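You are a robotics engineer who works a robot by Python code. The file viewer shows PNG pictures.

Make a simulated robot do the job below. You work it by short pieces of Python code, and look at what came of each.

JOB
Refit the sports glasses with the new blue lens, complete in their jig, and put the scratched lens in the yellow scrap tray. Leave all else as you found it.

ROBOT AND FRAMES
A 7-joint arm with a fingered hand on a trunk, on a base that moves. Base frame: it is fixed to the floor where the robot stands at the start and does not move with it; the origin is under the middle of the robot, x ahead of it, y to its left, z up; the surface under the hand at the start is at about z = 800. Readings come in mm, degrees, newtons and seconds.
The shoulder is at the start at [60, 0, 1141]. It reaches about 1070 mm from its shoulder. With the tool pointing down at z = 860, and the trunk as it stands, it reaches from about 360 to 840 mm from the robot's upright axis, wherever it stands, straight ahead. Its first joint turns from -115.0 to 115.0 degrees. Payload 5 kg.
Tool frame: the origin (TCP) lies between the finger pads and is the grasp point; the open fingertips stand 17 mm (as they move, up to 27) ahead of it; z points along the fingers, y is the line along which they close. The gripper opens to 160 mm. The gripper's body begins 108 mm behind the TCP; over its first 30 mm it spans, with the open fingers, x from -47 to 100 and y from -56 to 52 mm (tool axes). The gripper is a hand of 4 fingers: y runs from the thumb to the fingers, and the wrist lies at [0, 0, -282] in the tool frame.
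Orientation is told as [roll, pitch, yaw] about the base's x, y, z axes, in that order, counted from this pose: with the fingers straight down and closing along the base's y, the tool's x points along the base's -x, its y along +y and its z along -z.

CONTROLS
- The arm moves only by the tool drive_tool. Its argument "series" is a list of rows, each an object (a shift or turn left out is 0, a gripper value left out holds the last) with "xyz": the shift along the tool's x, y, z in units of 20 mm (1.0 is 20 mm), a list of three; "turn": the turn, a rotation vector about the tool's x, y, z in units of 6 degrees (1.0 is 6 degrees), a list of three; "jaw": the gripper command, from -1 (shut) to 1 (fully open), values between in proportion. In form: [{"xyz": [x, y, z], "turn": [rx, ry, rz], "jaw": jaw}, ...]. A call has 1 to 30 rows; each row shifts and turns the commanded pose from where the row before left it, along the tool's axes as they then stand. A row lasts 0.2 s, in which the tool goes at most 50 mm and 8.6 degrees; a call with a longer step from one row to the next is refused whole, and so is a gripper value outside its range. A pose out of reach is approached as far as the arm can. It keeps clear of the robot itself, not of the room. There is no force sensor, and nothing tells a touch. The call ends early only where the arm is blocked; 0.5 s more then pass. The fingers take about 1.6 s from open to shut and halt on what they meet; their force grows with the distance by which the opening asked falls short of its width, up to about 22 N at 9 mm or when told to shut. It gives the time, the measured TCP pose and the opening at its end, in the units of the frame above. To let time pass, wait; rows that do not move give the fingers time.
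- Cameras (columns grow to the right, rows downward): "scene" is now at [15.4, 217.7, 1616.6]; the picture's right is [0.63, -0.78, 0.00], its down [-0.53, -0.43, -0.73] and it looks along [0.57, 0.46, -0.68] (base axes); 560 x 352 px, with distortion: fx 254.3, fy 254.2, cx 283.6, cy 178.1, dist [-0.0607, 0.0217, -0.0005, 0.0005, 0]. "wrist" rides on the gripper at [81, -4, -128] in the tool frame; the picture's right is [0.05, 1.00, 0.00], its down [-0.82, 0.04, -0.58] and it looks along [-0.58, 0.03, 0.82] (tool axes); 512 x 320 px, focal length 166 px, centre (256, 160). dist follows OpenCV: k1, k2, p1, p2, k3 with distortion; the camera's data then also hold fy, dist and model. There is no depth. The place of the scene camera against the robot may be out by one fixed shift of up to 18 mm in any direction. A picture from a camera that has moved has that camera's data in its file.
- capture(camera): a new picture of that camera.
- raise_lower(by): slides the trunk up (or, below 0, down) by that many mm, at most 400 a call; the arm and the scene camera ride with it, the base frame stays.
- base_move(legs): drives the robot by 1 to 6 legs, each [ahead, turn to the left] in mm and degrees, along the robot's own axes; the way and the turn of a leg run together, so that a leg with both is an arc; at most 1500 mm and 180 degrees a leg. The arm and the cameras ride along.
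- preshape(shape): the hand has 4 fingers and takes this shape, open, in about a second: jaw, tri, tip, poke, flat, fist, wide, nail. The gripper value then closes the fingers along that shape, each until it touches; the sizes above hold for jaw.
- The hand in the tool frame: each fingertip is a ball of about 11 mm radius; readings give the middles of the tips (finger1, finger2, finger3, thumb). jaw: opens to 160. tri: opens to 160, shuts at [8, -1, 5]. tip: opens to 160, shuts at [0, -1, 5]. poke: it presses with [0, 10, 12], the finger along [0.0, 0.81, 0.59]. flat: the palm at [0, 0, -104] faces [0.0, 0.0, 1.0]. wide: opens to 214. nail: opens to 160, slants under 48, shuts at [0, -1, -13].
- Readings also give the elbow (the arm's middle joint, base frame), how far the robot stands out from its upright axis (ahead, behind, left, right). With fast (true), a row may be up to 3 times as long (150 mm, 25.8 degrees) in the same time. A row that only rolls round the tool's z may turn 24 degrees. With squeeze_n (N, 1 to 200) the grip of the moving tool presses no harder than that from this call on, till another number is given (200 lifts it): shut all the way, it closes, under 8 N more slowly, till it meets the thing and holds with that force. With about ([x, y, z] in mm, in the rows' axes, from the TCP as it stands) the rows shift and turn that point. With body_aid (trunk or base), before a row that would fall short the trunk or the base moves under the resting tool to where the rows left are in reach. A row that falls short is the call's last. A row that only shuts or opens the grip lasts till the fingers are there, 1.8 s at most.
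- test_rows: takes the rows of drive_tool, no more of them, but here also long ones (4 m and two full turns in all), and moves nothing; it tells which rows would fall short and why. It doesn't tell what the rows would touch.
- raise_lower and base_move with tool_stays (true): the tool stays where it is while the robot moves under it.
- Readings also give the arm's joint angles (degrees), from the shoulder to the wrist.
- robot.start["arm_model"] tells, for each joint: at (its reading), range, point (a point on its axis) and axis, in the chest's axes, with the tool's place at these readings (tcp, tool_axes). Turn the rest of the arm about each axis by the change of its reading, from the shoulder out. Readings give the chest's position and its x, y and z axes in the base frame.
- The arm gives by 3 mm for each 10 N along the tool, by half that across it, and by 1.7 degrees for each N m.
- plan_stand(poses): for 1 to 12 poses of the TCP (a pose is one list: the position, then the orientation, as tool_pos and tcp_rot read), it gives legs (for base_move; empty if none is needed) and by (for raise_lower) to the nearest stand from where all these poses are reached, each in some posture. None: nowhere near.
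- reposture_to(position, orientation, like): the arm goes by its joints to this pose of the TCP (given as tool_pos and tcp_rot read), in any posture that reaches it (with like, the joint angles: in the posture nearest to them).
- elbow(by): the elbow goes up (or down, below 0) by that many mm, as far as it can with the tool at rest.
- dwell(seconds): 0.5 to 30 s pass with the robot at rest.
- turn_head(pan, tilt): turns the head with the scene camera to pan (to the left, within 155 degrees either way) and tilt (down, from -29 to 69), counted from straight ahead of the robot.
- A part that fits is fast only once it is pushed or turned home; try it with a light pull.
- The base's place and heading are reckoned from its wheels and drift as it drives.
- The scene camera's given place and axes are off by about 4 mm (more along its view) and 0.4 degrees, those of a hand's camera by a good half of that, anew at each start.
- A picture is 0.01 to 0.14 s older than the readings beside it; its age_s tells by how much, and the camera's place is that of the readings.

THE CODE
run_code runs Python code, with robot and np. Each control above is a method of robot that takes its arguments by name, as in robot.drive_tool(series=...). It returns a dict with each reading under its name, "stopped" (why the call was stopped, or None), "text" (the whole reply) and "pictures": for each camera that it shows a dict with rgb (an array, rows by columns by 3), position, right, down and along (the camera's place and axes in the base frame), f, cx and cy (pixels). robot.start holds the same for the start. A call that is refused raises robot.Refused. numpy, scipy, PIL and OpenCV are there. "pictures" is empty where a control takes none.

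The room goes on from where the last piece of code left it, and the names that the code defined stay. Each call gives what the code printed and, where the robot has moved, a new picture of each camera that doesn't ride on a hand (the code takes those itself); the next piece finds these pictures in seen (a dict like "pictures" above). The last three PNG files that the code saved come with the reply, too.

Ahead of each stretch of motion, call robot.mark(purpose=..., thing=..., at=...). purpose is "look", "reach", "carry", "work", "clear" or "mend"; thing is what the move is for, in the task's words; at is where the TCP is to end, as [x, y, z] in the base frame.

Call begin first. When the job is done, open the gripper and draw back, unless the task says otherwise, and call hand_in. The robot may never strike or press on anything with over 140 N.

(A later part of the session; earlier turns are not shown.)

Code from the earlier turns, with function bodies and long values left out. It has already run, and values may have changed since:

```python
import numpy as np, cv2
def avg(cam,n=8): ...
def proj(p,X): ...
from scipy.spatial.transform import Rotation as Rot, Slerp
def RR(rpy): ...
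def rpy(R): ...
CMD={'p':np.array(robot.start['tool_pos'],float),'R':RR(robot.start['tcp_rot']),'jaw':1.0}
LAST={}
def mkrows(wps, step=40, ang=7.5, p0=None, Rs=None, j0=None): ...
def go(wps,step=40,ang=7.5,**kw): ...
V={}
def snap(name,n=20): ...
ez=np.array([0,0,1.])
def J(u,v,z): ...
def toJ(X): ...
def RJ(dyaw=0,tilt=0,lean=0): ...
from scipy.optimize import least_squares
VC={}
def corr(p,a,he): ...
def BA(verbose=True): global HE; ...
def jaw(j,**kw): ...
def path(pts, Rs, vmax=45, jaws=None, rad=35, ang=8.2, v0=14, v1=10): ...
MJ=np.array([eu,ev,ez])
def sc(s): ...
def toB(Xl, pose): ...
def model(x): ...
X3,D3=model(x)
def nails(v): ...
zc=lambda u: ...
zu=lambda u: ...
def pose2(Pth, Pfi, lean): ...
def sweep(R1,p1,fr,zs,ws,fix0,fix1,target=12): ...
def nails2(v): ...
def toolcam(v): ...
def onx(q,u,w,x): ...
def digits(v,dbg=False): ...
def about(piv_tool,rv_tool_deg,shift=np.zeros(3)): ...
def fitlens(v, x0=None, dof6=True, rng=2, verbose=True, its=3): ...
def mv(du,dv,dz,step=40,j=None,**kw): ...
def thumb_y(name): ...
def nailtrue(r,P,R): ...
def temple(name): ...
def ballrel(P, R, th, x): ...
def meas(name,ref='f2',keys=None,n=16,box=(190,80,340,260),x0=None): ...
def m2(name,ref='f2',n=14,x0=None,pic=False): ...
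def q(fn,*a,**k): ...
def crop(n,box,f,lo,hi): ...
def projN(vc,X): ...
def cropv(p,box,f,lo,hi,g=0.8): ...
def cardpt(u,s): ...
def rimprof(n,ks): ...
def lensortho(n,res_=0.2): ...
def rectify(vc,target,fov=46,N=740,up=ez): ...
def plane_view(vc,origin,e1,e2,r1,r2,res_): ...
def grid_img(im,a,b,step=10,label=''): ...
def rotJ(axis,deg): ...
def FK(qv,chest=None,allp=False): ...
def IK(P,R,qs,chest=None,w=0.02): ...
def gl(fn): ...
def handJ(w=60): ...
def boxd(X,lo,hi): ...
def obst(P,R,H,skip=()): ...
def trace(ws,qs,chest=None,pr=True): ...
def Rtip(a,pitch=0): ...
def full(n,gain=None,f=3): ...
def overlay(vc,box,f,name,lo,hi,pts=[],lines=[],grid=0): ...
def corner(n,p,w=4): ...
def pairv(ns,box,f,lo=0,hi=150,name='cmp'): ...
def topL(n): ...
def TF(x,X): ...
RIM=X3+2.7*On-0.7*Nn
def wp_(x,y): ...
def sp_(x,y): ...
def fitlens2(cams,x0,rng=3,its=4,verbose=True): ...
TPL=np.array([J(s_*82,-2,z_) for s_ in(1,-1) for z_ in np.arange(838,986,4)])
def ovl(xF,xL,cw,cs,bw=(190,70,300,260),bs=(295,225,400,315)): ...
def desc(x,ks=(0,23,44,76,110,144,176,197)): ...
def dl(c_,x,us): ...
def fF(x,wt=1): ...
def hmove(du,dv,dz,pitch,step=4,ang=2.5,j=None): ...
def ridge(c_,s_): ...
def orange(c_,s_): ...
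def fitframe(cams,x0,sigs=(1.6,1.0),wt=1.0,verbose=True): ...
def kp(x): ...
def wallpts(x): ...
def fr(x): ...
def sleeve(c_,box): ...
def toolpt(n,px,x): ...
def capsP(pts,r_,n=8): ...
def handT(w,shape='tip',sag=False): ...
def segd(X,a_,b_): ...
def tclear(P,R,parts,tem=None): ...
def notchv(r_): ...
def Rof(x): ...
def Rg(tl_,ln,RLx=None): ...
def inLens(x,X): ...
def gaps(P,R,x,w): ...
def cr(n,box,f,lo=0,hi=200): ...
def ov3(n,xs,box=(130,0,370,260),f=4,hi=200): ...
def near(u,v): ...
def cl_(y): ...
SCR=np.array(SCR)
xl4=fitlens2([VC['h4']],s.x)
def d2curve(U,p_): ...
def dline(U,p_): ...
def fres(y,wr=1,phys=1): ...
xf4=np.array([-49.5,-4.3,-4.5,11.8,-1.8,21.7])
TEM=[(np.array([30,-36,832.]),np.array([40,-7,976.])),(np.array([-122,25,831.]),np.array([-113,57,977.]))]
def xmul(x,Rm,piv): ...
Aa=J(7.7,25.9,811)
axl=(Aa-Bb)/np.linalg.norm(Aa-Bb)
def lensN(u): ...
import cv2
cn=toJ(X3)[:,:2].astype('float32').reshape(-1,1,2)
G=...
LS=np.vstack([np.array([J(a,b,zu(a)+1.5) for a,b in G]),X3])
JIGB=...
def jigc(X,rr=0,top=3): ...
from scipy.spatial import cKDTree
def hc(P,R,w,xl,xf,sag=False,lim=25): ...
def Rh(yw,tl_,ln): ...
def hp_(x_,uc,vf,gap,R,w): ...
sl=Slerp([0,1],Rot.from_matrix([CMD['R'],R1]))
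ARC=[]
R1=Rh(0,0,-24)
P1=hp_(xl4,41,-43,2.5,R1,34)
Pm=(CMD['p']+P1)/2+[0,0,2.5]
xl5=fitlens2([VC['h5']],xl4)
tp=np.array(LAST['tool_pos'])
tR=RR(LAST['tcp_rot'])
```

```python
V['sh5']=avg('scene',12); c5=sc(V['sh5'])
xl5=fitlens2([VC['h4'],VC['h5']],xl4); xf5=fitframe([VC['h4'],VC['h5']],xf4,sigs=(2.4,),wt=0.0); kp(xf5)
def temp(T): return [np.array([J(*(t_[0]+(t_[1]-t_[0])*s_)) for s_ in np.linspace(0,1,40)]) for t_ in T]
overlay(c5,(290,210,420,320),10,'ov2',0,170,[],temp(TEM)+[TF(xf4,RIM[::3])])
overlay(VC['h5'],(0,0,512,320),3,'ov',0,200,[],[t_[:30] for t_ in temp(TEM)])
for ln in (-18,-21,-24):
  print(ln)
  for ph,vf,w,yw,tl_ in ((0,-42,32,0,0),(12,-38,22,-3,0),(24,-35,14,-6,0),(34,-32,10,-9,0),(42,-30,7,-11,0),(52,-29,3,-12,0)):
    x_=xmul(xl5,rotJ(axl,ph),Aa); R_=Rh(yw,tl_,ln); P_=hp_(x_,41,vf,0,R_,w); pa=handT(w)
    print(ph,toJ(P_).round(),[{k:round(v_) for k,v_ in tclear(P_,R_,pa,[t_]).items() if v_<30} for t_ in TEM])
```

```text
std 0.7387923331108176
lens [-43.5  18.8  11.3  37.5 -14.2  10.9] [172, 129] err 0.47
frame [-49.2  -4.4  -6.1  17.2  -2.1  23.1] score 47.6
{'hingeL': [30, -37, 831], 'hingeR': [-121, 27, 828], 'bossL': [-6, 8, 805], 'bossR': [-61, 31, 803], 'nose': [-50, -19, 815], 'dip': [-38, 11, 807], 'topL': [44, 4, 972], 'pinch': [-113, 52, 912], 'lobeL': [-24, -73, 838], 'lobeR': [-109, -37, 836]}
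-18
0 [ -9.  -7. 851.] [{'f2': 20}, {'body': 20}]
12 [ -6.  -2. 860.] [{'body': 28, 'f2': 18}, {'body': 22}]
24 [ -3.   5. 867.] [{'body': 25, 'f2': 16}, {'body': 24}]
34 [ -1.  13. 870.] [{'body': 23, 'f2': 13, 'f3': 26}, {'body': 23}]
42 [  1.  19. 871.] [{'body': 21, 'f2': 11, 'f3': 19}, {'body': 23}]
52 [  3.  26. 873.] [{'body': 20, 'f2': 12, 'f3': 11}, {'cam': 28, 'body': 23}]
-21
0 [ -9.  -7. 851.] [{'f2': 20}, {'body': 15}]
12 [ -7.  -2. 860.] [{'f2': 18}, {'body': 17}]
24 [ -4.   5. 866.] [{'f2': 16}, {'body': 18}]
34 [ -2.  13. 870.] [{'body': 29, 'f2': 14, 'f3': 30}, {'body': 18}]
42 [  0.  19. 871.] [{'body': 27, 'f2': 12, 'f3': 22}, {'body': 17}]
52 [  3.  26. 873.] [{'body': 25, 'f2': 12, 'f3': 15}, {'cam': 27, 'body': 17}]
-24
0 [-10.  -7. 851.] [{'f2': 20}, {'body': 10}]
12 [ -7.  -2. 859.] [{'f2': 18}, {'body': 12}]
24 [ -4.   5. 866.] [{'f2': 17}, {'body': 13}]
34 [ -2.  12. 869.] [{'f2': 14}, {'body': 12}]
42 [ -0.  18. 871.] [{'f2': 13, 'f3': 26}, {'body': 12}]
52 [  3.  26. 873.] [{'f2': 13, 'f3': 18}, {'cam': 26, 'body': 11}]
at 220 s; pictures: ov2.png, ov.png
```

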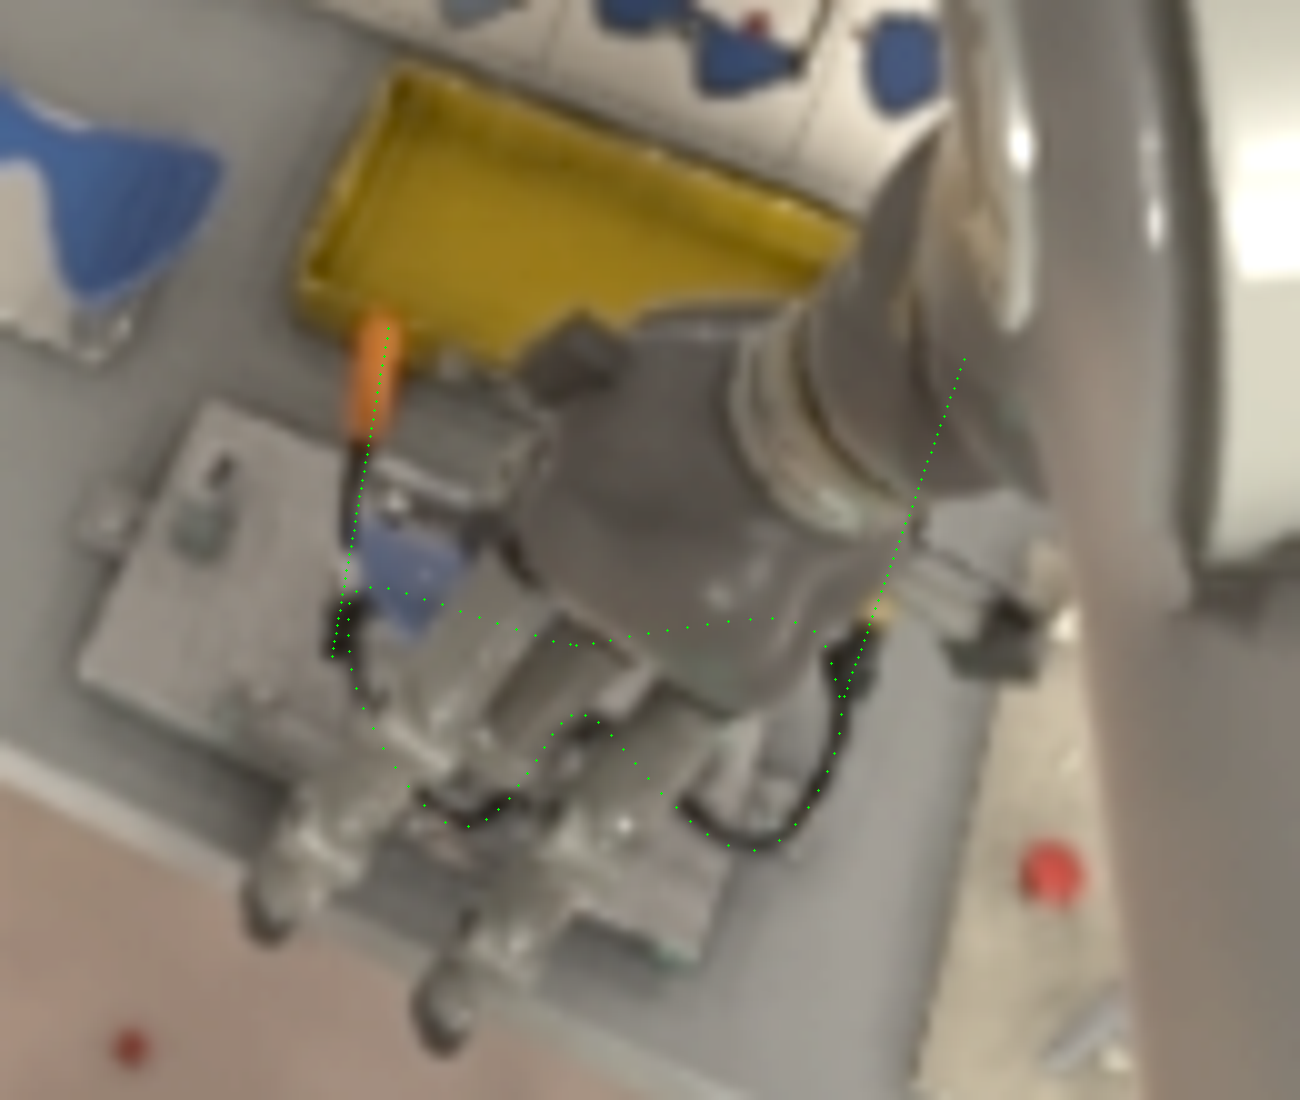

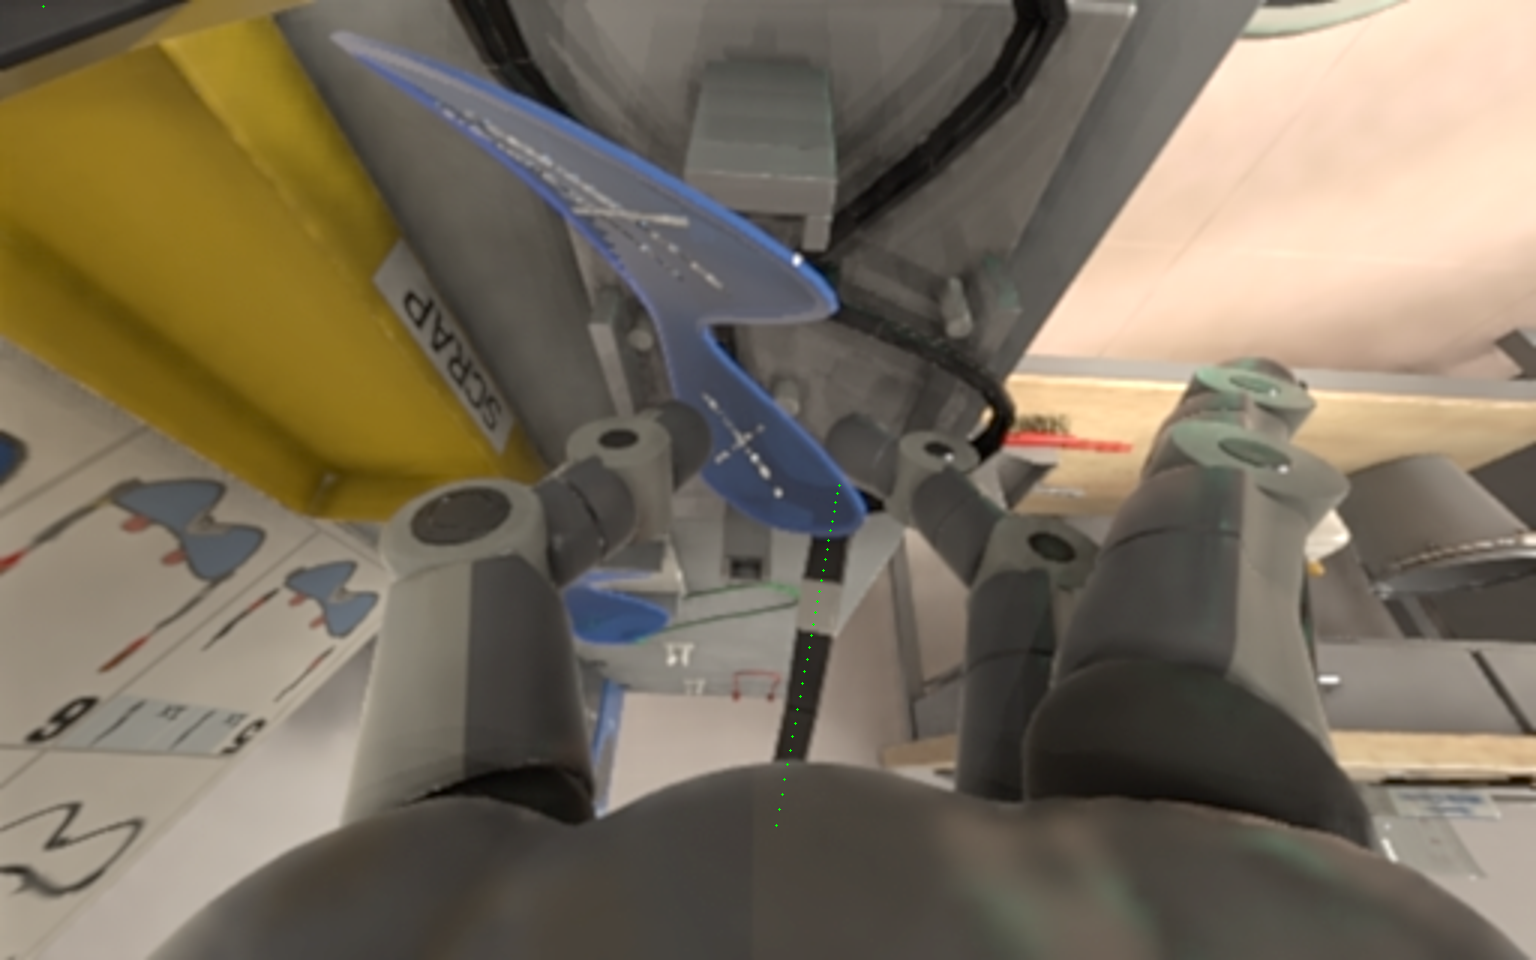

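```python
xl5=xl4+np.array([0.5,0.3,0.6,0.5,0,0.4]); wps=[]
for ph,vf,w,yw in ((2,-42,31,-1),(10,-39,23,-3),(18,-37,17,-5),(26,-35,13,-7),(34,-33,9.5,-9),(42,-31,6.5,-11)):
    x_=xmul(xl5,rotJ(axl,ph),Aa); R_=Rh(yw,0,-20.5); P_=hp_(x_,42,vf,0,R_,w); wps.append((P_-[0.8,0.6,0],R_,w/80-1,5))
robot.mark(purpose='reach',thing='scratched lens',at=wps[-1][0].round().tolist())
go(wps,step=5,ang=3)
snap('h6'); VC['h6']=corr(V['h6'],np.zeros(6),HE); full('h6')
overlay(VC['h6'],(100,0,370,260),4,'ov',0,200,[],[TF(x_,X3),TF(xf4,RIM[::2])])
```

```text
t 222.6 pos [442.0, 349.9, 867.9] rot [0.0, -20.5, 91.1] w 7.4 stop None | cmd [441.2 349.2 869.7] [  0.  -20.5  91. ]
  tips [[30.2, 118.4, -9.6], [0.2, 7.9, 3.9], [-29.4, 118.6, -9.5], [-0.2, -14.6, 3.0]] q [-61.9, 35.1, -33.4, 120.1, 57.1, 44.6, 143.5] chest [-0.6, -0.0, 1141.4]
std 3.3371790998989894
h6 cam [446.5 229.4 960. ] in tool [  80.7   -2.2 -128.5]
at 223 s; pictures: scene, full.png, ov.png
```

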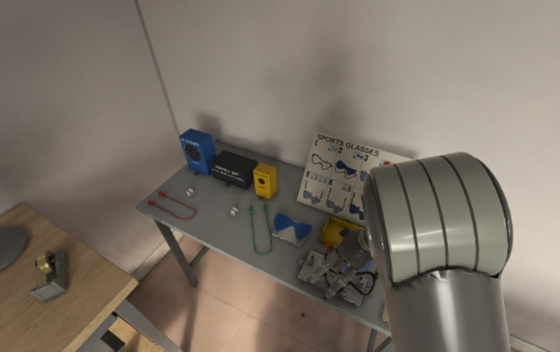

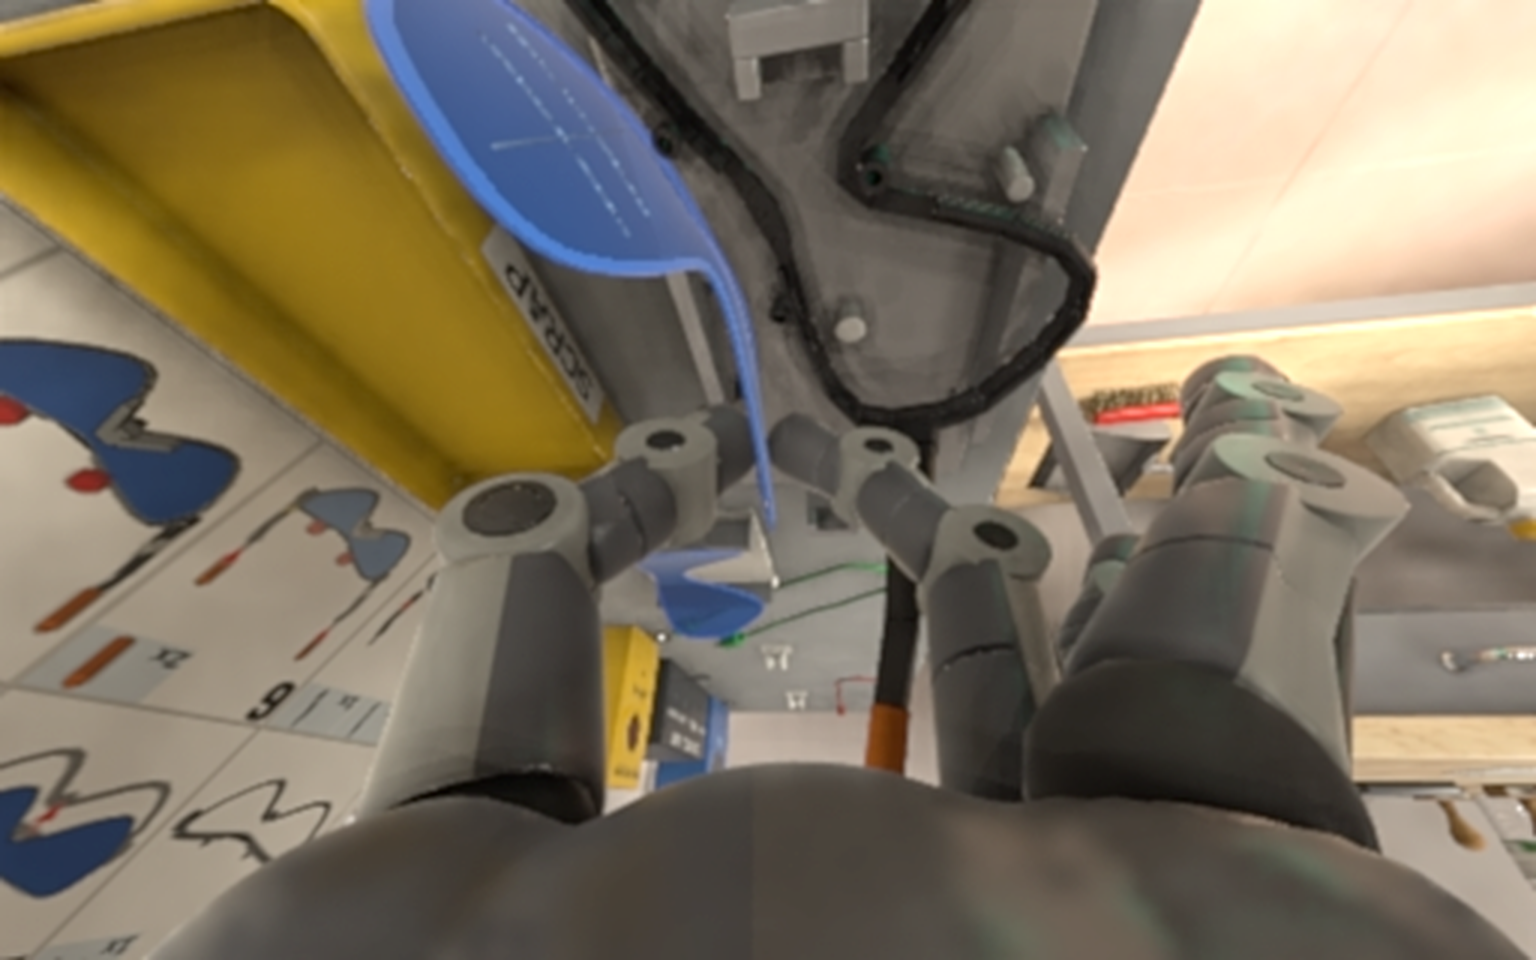

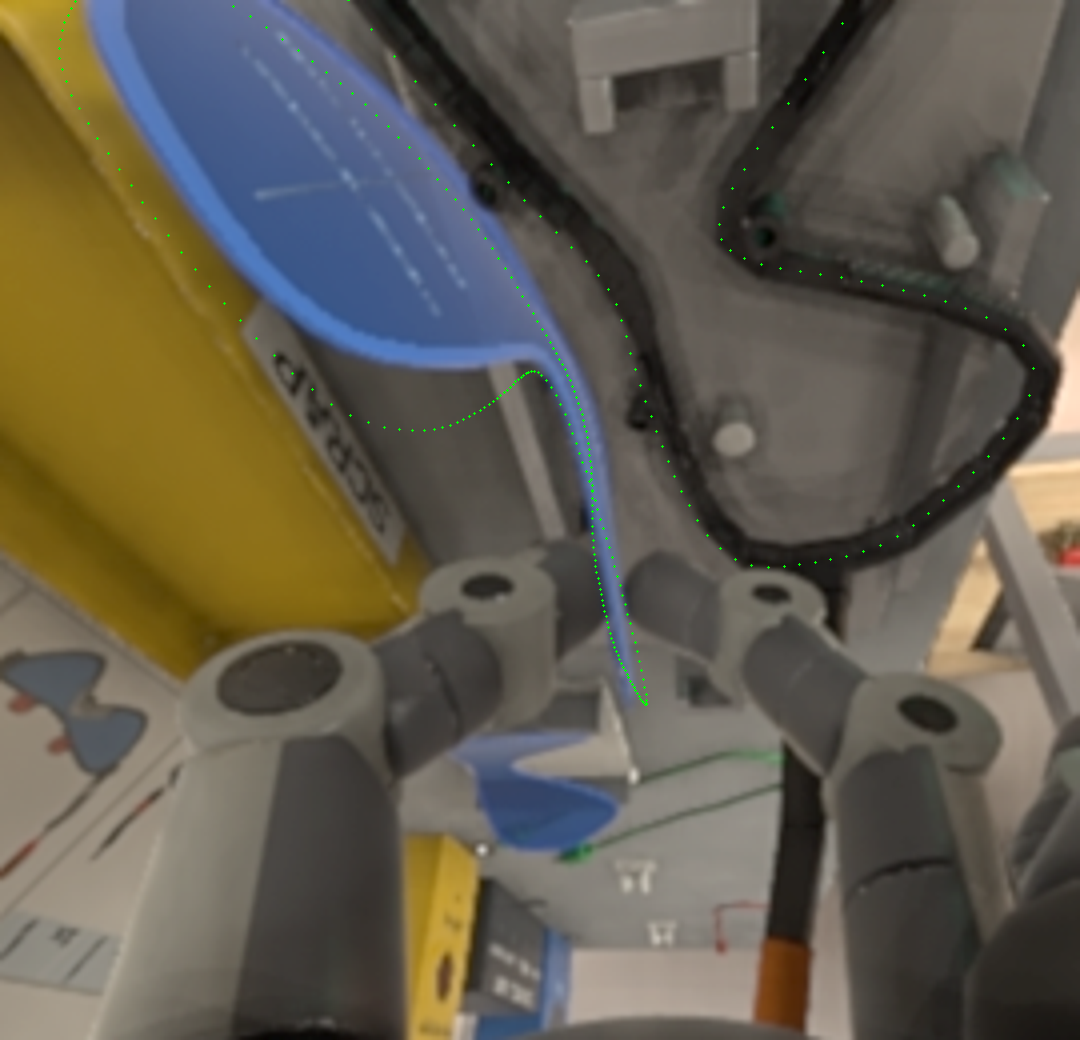

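```python
P6=np.array([(243,48),(437,315),(278,32),(466,288),(258,197)])/4+[99.5,-0.5]
x0=x_.copy()
s=least_squares(lambda y:np.r_[(proj(VC['h6'],TF(y,SCR[:5]))-P6).ravel(),(proj(VC['h6'],TF(y,J(74.5,0,847)))-[259,177]).ravel()*0.1,(toJ(TF(y,J(42,-31,831))[0])-toJ(TF(x0,J(42,-31,831))[0]))*0.3,(y-x0)*0.02],x0); print(x0.round(1),s.x.round(1),s.fun.round(1))
xl6=fitlens2([VC['h6']],s.x); desc(xl6)
tp=np.array(LAST['tool_pos']);tR=RR(LAST['tcp_rot']); print(inLens(xl6,np.array([tp+tR@[0,14,6],tp+tR@[0,-16,4.3]])))
xf6=fitframe([VC['h4'],VC['h5'],VC['h6']],xf4,sigs=(2.4,),wt=0.0); kp(xf6)
overlay(VC['h6'],(100,0,370,260),4,'ov',0,200,TF(xl6,SCR),[TF(xl6,X3),TF(xf6,RIM[::2])])
def carryc(wps,Lt,w=3,sag=True,pr=True):
    rows=[]; 
    for wp in wps:
        P_,R_=wp[0],wp[1]; L=P_+Lt@R_.T; pa=handT(w,'tip',sag)
        tc=tclear(P_,R_,pa); k=min(tc,key=tc.get); tc2=tclear(P_,R_,handT(w,'tip',False)); k2=min(tc2,key=tc2.get)
        rf=min(float((cKDTree(TF(xf6,RIM)).query(P_+H[:,:3]@R_.T)[0]-H[:,3]-3).min()) for H in pa.values())
        if pr: print(toJ(P_).round(),'hand-tem',k,tc[k],k2,tc2[k2],'hand-rim',round(rf),'lens-tem',[round(float(segd(toJ(L),*t_).min()-8)) for t_ in TEM],'lens-jig',jigc(L,1.3,1))
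Lt=(TF(xl6,LS[::3])-tp)@tR
p0=toJ(CMD['p'])
W=path([J(p0[0],p0[1]+6,p0[2]+30),J(p0[0]+2,p0[1]+18,p0[2]+70),J(6,62,1005),J(25,130,1005),J(42,170,940)],[(0.15,CMD['R']),(0.45,Rh(-8,0,-14)),(1,Rh(-15,0,-8))],vmax=30,v0=8)
carryc(W,Lt)
```

```text
[-34.7  37.8  21.5  78.6 -16.1   6.4] [-27.8  67.4  10.6   9.7  29.   -9.6] [-6.  -1.5 -6.  -4.7  3.1 -1.   5.1 -1.   6.7  8.5 -6.9  0.7  0.8  9.3 -0.4  0.1  0.6 -0.2 -1.4  0.9 -0.3]
lens [-84.   43.6 106.3  85.7   7.1 -16. ] [0] err nan
[  1.  19. 824.] -> [-85.1  29.9 907.3]
[ 47.  25. 833.] -> [-43.   50.3 897.3]
[ 75.   1. 847.] -> [-17.2  69.8 920.2]
[ 46. -54. 832.] -> [-35.6  45.6 975.7]
[  1.  -3. 824.] -> [-82.8  28.7 929.1]
[-45. -54. 832.] -> [-123.3   22.   983.8]
[-74.   1. 847.] -> [-160.5   31.2  933.5]
[-46.  25. 833.] -> [-132.8   26.1  905.6]
[[ 87.4  52.  771.2]
 [ 88.8  52.6 801.2]]
frame [-49.4  -4.9  -5.2  19.5  -4.1  22.2] score 77.8
{'hingeL': [30, -37, 830], 'hingeR': [-121, 26, 830], 'bossL': [-8, 7, 803], 'bossR': [-63, 30, 803], 'nose': [-51, -20, 816], 'dip': [-39, 10, 807], 'topL': [50, 9, 968], 'pinch': [-110, 54, 914], 'lobeL': [-23, -73, 840], 'lobeR': [-108, -38, 840]}
[  3.  17. 878.] hand-tem f2 9.4 f2 9.4 hand-rim 8 lens-tem [83, 9] lens-jig {'pR': 68.6}
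[  3.  19. 891.] hand-tem f2 10.3 f2 10.3 hand-rim 19 lens-tem [85, 9] lens-jig {'pR': 81.8}
[  4.  25. 913.] hand-tem f2 11.4 f2 11.4 hand-rim 40 lens-tem [91, 8] lens-jig {'pR': 105.0}
[  5.  35. 942.] hand-tem f2 13.6 f2 13.6 hand-rim 69 lens-tem [100, 4] lens-jig {'pR': 138.0}
[  5.  46. 969.] hand-tem f3 13.7 f2 17.7 hand-rim 99 lens-tem [112, 31] lens-jig {'pR': 170.7}
[  7.  63. 994.] hand-tem f3 12.4 f2 34.6 hand-rim 126 lens-tem [131, 63] lens-jig {'pR': 201.9}
[  14.   90. 1005.] hand-tem f3 19.3 f3 37.1 hand-rim 142 lens-tem [154, 85] lens-jig {'pR': 224.4}
[  22.  118. 1001.] hand-tem f1 22.8 f1 22.4 hand-rim 147 lens-tem [172, 101] lens-jig {'fw': 234.6}
[ 30. 141. 985.] hand-tem f1 33.8 f1 11.8 hand-rim 141 lens-tem [184, 108] lens-jig {'table': 221.1}
[ 37. 157. 961.] hand-tem f1 50.6 f1 19.9 hand-rim 128 lens-tem [189, 110] lens-jig {'table': 197.1}
[ 41. 168. 944.] hand-tem f1 63.2 f1 32.9 hand-rim 120 lens-tem [194, 114] lens-jig {'table': 180.9}
[ 42. 170. 940.] hand-tem f1 66.4 f1 36.3 hand-rim 119 lens-tem [195, 115] lens-jig {'table': 176.9}
at 223 s; pictures: ov.png
```

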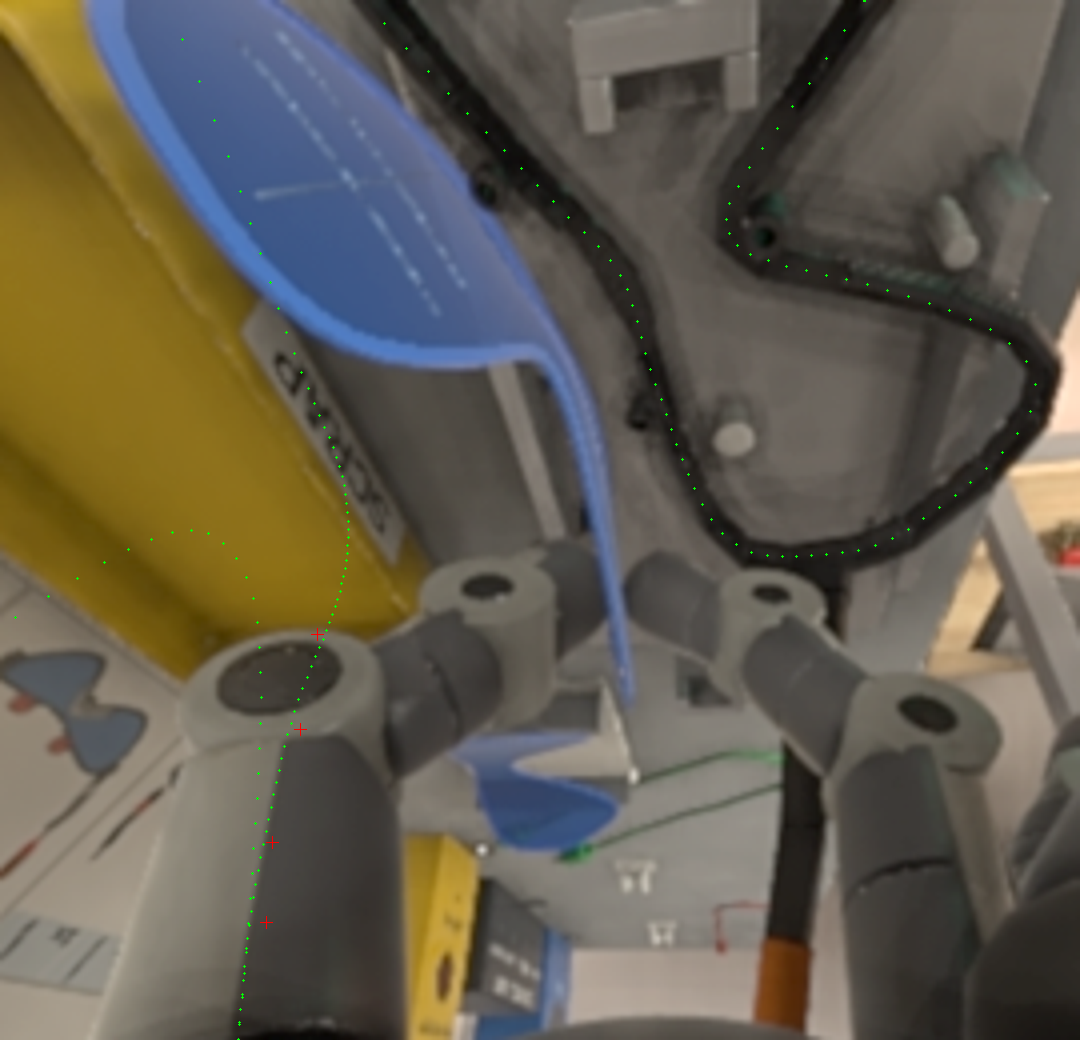

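```python
P6=np.array([(278,32),(466,288),(243,48),(437,315),(258,197)])/4+[99.5,-0.5]; S6=SCR[[0,1,2,3,5]]
s=least_squares(lambda y:np.r_[(proj(VC['h6'],TF(y,S6))-P6).ravel(),(toJ(TF(y,J(42,-31,831))[0])-toJ(TF(x0,J(42,-31,831))[0]))*0.3,(y-x0)*0.05],x0); print(x0.round(1),s.x.round(1),s.fun.round(1))
xl6=fitlens2([VC['h6']],s.x); desc(xl6)
print(inLens(xl6,np.array([tp+tR@[0,14,6],tp+tR@[0,-16,4.3]])))
overlay(VC['h6'],(100,0,370,260),4,'ov',0,200,TF(xl6,SCR),[TF(xl6,X3)])
Lt=(TF(xl6,LS[::3])-tp)@tR
W=path([J(p0[0],p0[1]+5,p0[2]+28),J(p0[0]-2,p0[1]+20,p0[2]+70),J(0,66,1008),J(22,135,1008),J(42,170,940)],[(0.15,CMD['R']),(0.45,Rh(-8,0,-15)),(1,Rh(-15,0,-10))],vmax=30,v0=8)
carryc(W,Lt)
```

```text
[-34.7  37.8  21.5  78.6 -16.1   6.4] [-33.9  38.2  16.6  83.5 -10.5  13. ] [ 0.7  0.6 -0.5 -0.7 -0.6 -0.6  0.3  0.1  0.2  0.4 -0.5  0.5  0.5  0.   0.  -0.2  0.2  0.3  0.3]
lens [-33.6  39.1  13.7  82.3 -11.5  13.4] [198] err 0.3
[  1.  19. 824.] -> [-33.5  27.1 814.6]
[ 47.  25. 833.] -> [ 13.9  22.8 809.4]
[ 75.   1. 847.] -> [ 43.5  25.5 835.6]
[ 46. -54. 832.] -> [  9.6  13.4 887.5]
[  1.  -3. 824.] -> [-34.4  24.5 836.3]
[-45. -54. 832.] -> [-77.9  38.7 887.1]
[-74.   1. 847.] -> [-99.6  66.9 834.8]
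[-46.  25. 833.] -> [-75.8  48.7 808.9]
[[ 47.6 -29.9 818.6]
 [ 33.5 -28.3 845. ]]
[  3.  16. 878.] hand-tem f2 9.4 f2 9.4 hand-rim 8 lens-tem [33, 22] lens-jig {'plL': 0.9}
[  3.  19. 891.] hand-tem f2 10.3 f2 10.3 hand-rim 19 lens-tem [34, 21] lens-jig {'fw': 8.1}
[  2.  26. 913.] hand-tem f2 12.9 f2 12.9 hand-rim 40 lens-tem [36, 21] lens-jig {'fw': 25.3}
[  1.  36. 941.] hand-tem f3 13.7 f2 17.6 hand-rim 69 lens-tem [42, 22] lens-jig {'fw': 52.8}
[  1.  48. 969.] hand-tem f3 11.6 f2 22.9 hand-rim 99 lens-tem [49, 28] lens-jig {'fw': 81.0}
[  1.  64. 994.] hand-tem f3 10.9 f2 38.9 hand-rim 127 lens-tem [66, 43] lens-jig {'fw': 108.8}
[   8.   89. 1007.] hand-tem f3 19.2 f3 37.8 hand-rim 144 lens-tem [92, 65] lens-jig {'fw': 129.4}
[  17.  118. 1006.] hand-tem f1 27.8 f1 29.0 hand-rim 151 lens-tem [120, 92] lens-jig {'fw': 142.2}
[ 26. 141. 991.] hand-tem f1 35.7 f1 17.2 hand-rim 147 lens-tem [141, 115] lens-jig {'table': 133.1}
[ 34. 156. 967.] hand-tem f1 49.1 f1 18.7 hand-rim 131 lens-tem [154, 130] lens-jig {'table': 108.3}
[ 40. 166. 947.] hand-tem f1 61.6 f1 31.1 hand-rim 121 lens-tem [164, 140] lens-jig {'table': 89.0}
[ 42. 170. 940.] hand-tem f1 66.7 f1 36.4 hand-rim 118 lens-tem [168, 144] lens-jig {'table': 81.6}
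at 223 s; pictures: ov.png
```

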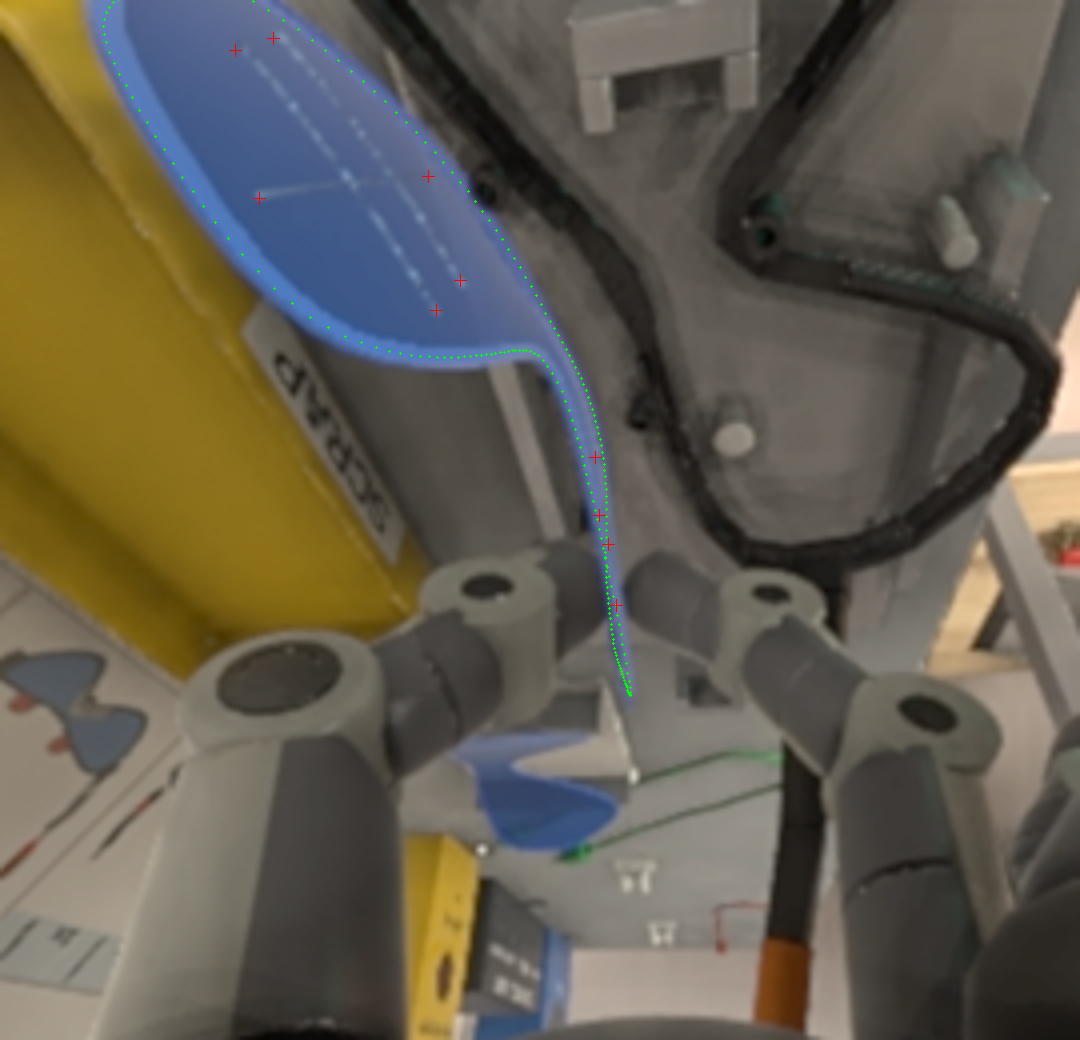

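```python
Pq=J(p0[0]+1,p0[1]+5,p0[2]-0.5); Rq=Rh(-6,0,-20.5)
print(tclear(Pq,Rq,handT(3)))
robot.mark(purpose='reach',thing='scratched lens',at=Pq.round().tolist())
go([(Pq,Rq,3/80-1)],step=3,ang=3); jaw(-1,squeeze_n=16)
snap('h7'); VC['h7']=corr(V['h7'],np.zeros(6),HE)
xl7=fitlens2([VC['h7']],xl6+np.array([0,3,0,4,0,-3]),rng=7,its=6)
tp=np.array(LAST['tool_pos']);tR=RR(LAST['tcp_rot']); Lt=(TF(xl7,LS[::3])-tp)@tR
overlay(VC['h7'],(100,0,370,260),4,'ov',0,200,TF(xl7,SCR),[TF(xl7,X3),TF(xf6,RIM[::2])])
p0=toJ(CMD['p'])
W=path([J(p0[0]-1,p0[1]+3,p0[2]+28),J(p0[0]-4,p0[1]+18,p0[2]+70),J(-2,68,1010),J(22,140,1010),J(42,172,935)],[(0.15,CMD['R']),(0.45,Rh(-6,0,-17)),(1,Rh(-17,0,-20))],vmax=30,v0=8)
carryc(W,Lt)
```

```text
{'cam': 20.5, 'rod': 31.4, 'body': 18.6, 'thumb': 49.8, 'f2': 12.2, 'f1': 62.6, 'f3': 22.1}
t 223.6 pos [445.4, 351.8, 869.9] rot [0.1, -20.5, 96.2] w 0.7 stop None | cmd [445.9 351.2 869.2] [ -0.  -20.5  96. ]
  tips [[30.2, 125.1, -14.2], [0.7, 8.9, 6.2], [-30.2, 122.1, -12.5], [0.3, -11.9, 4.0]] q [-60.3, 35.9, -32.6, 117.8, 53.5, 47.3, 140.3] chest [-0.7, -0.2, 1141.4]
t 224.3 pos [445.4, 351.7, 869.9] rot [0.1, -20.5, 96.2] w 0.5 stop None | cmd [445.9 351.2 869.2] [ -0.  -20.5  96. ]
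  tips [[29.8, 106.1, -0.6], [0.3, 8.1, 5.1], [-30.4, 106.9, -0.7], [0.2, -11.6, 3.3]] q [-60.3, 35.9, -32.6, 117.8, 53.5, 47.3, 140.3] chest [-0.7, -0.2, 1141.4]
std 2.6629999329802336
h7 cam [462.4 233.3 959.6] in tool [  80.6   -3.9 -125.9]
lens [-32.9  40.9  14.7  85.5  -9.7  13.2] [141] err 0.18
[  4.  21. 877.] hand-tem f2 12.8 f2 12.8 hand-rim 5 lens-tem [39, 24] lens-jig {'plL': -0.8}
[  3.  23. 891.] hand-tem f2 13.9 f2 13.9 hand-rim 18 lens-tem [38, 22] lens-jig {'fw': 7.0}
[  2.  29. 913.] hand-tem f2 17.1 f2 17.1 hand-rim 40 lens-tem [41, 20] lens-jig {'fw': 24.9}
[  0.  39. 941.] hand-tem f3 15.1 f2 21.9 hand-rim 70 lens-tem [47, 20] lens-jig {'fw': 52.6}
[ -1.  51. 969.] hand-tem f3 12.1 f2 27.1 hand-rim 99 lens-tem [54, 23] lens-jig {'fw': 81.2}
[ -0.  65. 995.] hand-tem f3 12.1 f2 42.2 hand-rim 128 lens-tem [70, 36] lens-jig {'fw': 109.4}
[   6.   90. 1009.] hand-tem f3 21.1 f3 39.8 hand-rim 145 lens-tem [95, 58] lens-jig {'fw': 130.9}
[  15.  118. 1009.] hand-tem f1 29.9 f1 31.2 hand-rim 152 lens-tem [121, 84] lens-jig {'fw': 144.2}
[ 25. 143. 995.] hand-tem f1 37.3 f1 19.0 hand-rim 148 lens-tem [143, 106] lens-jig {'table': 138.0}
[ 33. 157. 970.] hand-tem f1 49.9 f1 19.3 hand-rim 132 lens-tem [155, 118] lens-jig {'table': 112.3}
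[ 39. 167. 947.] hand-tem f1 63.5 f1 32.6 hand-rim 118 lens-tem [164, 127] lens-jig {'table': 88.5}
[ 42. 172. 935.] hand-tem f1 71.3 f1 40.8 hand-rim 113 lens-tem [171, 133] lens-jig {'table': 75.9}
at 224 s; pictures: scene, ov.png
```

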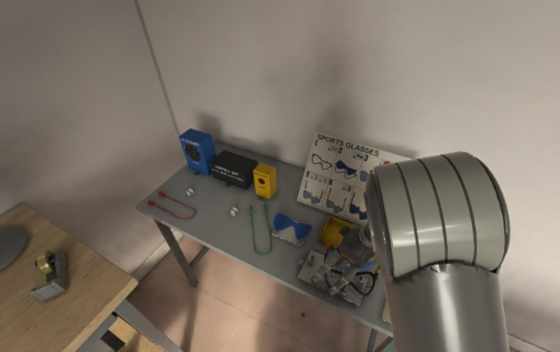

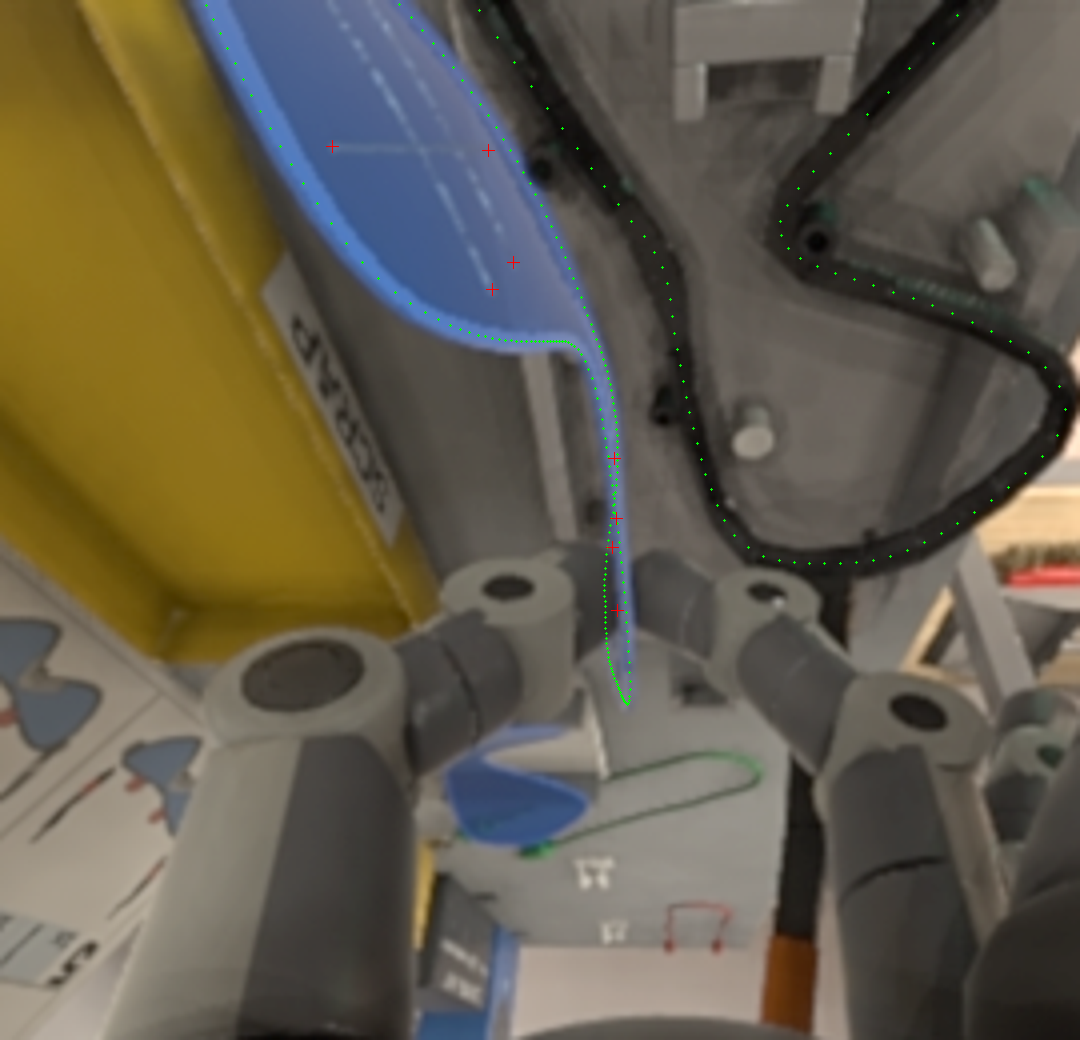

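```python
robot.mark(purpose='carry',thing='scratched lens',at=J(42,172,860).round().tolist())
go(path([J(p0[0]-1,p0[1]+3,p0[2]+30)],[(1,CMD['R'])],vmax=14,v0=6,v1=8))
snap('h8',10); VC['h8']=corr(V['h8'],np.zeros(6),HE)
xl8=fitlens2([VC['h8']],xl7+np.array([-1,3,30,0,0,0]),rng=7,its=6); desc(xl8)
overlay(VC['h8'],(100,0,370,260),4,'ov',0,200,TF(xl8,SCR),[TF(xl8,X3),TF(xf6,RIM[::2])])
```

```text
t 225.5 pos [448.8, 352.9, 898.8] rot [-0.1, -20.6, 96.0] w 0.5 stop None | cmd [449.  350.9 899.2] [  0.  -20.5  96. ]
  tips [[30.2, 95.1, 5.4], [0.3, 8.1, 5.1], [-30.1, 95.1, 4.7], [0.2, -11.6, 3.3]] q [-62.1, 32.8, -35.0, 117.4, 48.2, 49.6, 144.3] chest [-0.5, -0.0, 1141.4]
std 5.032842452573344
h8 cam [465.3 234.3 990.8] in tool [  79.7   -4.2 -128.2]
lens [-33.1  42.   46.9  83.5  -5.8  11.5] [128] err 0.19
[  1.  19. 824.] -> [-31.5  29.4 847.9]
[ 47.  25. 833.] -> [ 16.3  29.  844.9]
[ 75.   1. 847.] -> [ 44.3  34.7 872.3]
[ 46. -54. 832.] -> [  9.1  20.8 923. ]
[  1.  -3. 824.] -> [-33.2  27.2 869.6]
[-45. -54. 832.] -> [-80.1  38.8 918. ]
[-74.   1. 847.] -> [-101.5   64.1  864.2]
[-46.  25. 833.] -> [-75.1  47.4 839.8]
at 225 s; pictures: scene, ov.png
```

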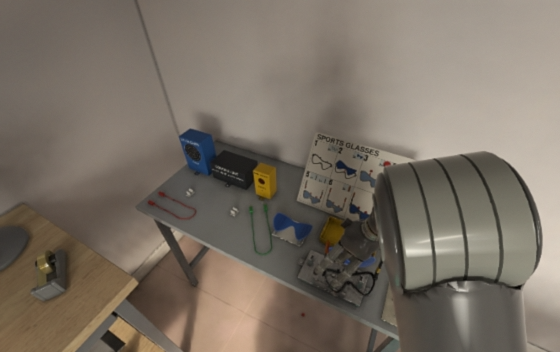

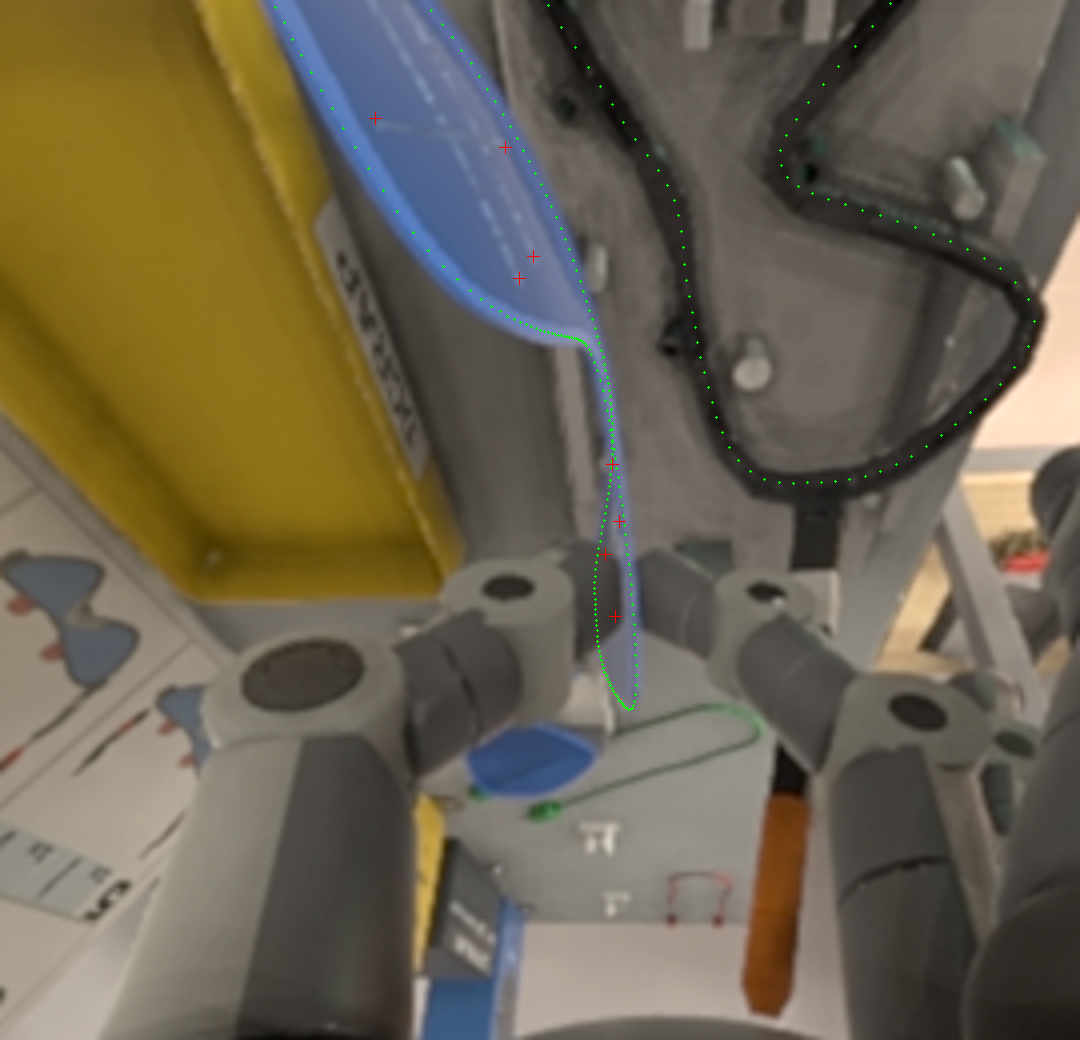

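```python
tp=np.array(LAST['tool_pos']);tR=RR(LAST['tcp_rot']); Lt=(TF(xl8,LS[::3])-tp)@tR; tp8,tR8=tp.copy(),tR.copy()
W=path([J(p0[0]-5,p0[1]+19,p0[2]+70),J(-3,70,1012),J(20,142,1012),J(40,180,905)],[(0.3,Rh(-6,0,-17)),(0.55,Rh(-8,0,-17)),(1,Rh(-19,0,-18))],vmax=32,v0=10)
carryc(W,Lt)
go(W)
def xheld(x,tpa,tRa):
    tpn=np.array(LAST['tool_pos']);tRn=RR(LAST['tcp_rot']); x_=xmul(x,tRn@tRa.T,tpa); x_[:3]+=MJ@(tpn-tpa); return x_
snap('h9',10); VC['h9']=corr(V['h9'],np.zeros(6),HE)
xl9=fitlens2([VC['h9']],xheld(xl8,tp8,tR8),rng=7,its=6); desc(xl9)
tray=[np.array([J(a,b,z) for a,b in [(t,99) for t in range(-92,93,4)]+[(t,207) for t in range(-92,93,4)]+[(92,t) for t in range(99,207,4)]+[(-92,t) for t in range(99,207,4)]]) for z in (827,)]
overlay(VC['h9'],(0,0,512,320),3,'ov',0,200,[],[TF(xl9,X3)]+tray)
```

```text
[  2.  27. 908.] hand-tem f2 16.2 f2 16.2 hand-rim 36 lens-tem [39, 14] lens-jig {'fw': 25.0}
[  1.  33. 924.] hand-tem f3 17.0 f2 19.6 hand-rim 52 lens-tem [43, 13] lens-jig {'fw': 40.3}
[ -1.  44. 951.] hand-tem f3 12.9 f2 24.8 hand-rim 81 lens-tem [49, 14] lens-jig {'fw': 67.2}
[ -2.  57. 980.] hand-tem f3 10.8 f2 33.1 hand-rim 112 lens-tem [62, 22] lens-jig {'fw': 98.1}
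[   0.   76. 1005.] hand-tem f3 16.0 f3 42.6 hand-rim 139 lens-tem [83, 40] lens-jig {'fw': 126.7}
[   8.  106. 1012.] hand-tem f3 29.5 f3 39.3 hand-rim 153 lens-tem [110, 69] lens-jig {'fw': 144.8}
[  18.  135. 1005.] hand-tem f1 38.5 f1 29.9 hand-rim 155 lens-tem [137, 96] lens-jig {'table': 152.0}
[ 26. 153. 980.] hand-tem f1 46.9 f1 20.6 hand-rim 140 lens-tem [151, 110] lens-jig {'table': 127.4}
[ 31. 164. 951.] hand-tem f1 60.0 f1 29.2 hand-rim 120 lens-tem [160, 116] lens-jig {'table': 97.4}
[ 37. 174. 923.] hand-tem cam 73.7 f1 44.0 hand-rim 105 lens-tem [172, 127] lens-jig {'table': 69.5}
[ 40. 179. 907.] hand-tem cam 73.0 f1 54.1 hand-rim 99 lens-tem [181, 135] lens-jig {'table': 52.8}
[ 40. 180. 905.] hand-tem cam 73.0 f1 55.2 hand-rim 99 lens-tem [182, 136] lens-jig {'table': 51.1}
t 228.4 pos [594.3, 423.5, 906.6] rot [0.1, -18.3, 83.0] w 0.4 stop None | cmd [594.9 419.7 905. ] [  0. -18.  83.]
  tips [[30.2, 95.1, 5.4], [0.3, 8.1, 5.1], [-30.1, 95.1, 4.7], [0.2, -11.6, 3.3]] q [-58.3, 50.1, -38.9, 86.4, 40.6, 62.3, 166.6] chest [-0.6, -0.2, 1141.4]
std 4.189925980974286
h9 cam [ 583.8  305.6 1001.7] in tool [  82.5   -3.7 -127.4]
lens [  1.9 188.5  53.9  84.1   3.   -0.7] [122] err 0.15
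[  1.  19. 824.] -> [  3.4 175.9 854.8]
[ 47.  25. 833.] -> [ 49.8 186.7 850.5]
[ 75.   1. 847.] -> [ 76.4 199.3 877. ]
[ 46. -54. 832.] -> [ 46.8 178.2 928.8]
[  1.  -3. 824.] -> [  2.8 173.6 876.6]
[-45. -54. 832.] -> [-44.2 174.5 926.3]
[-74.   1. 847.] -> [-72.4 193.3 872.9]
[-46.  25. 833.] -> [-43.5 182.9 847.9]
at 228 s; pictures: scene, ov.png
```

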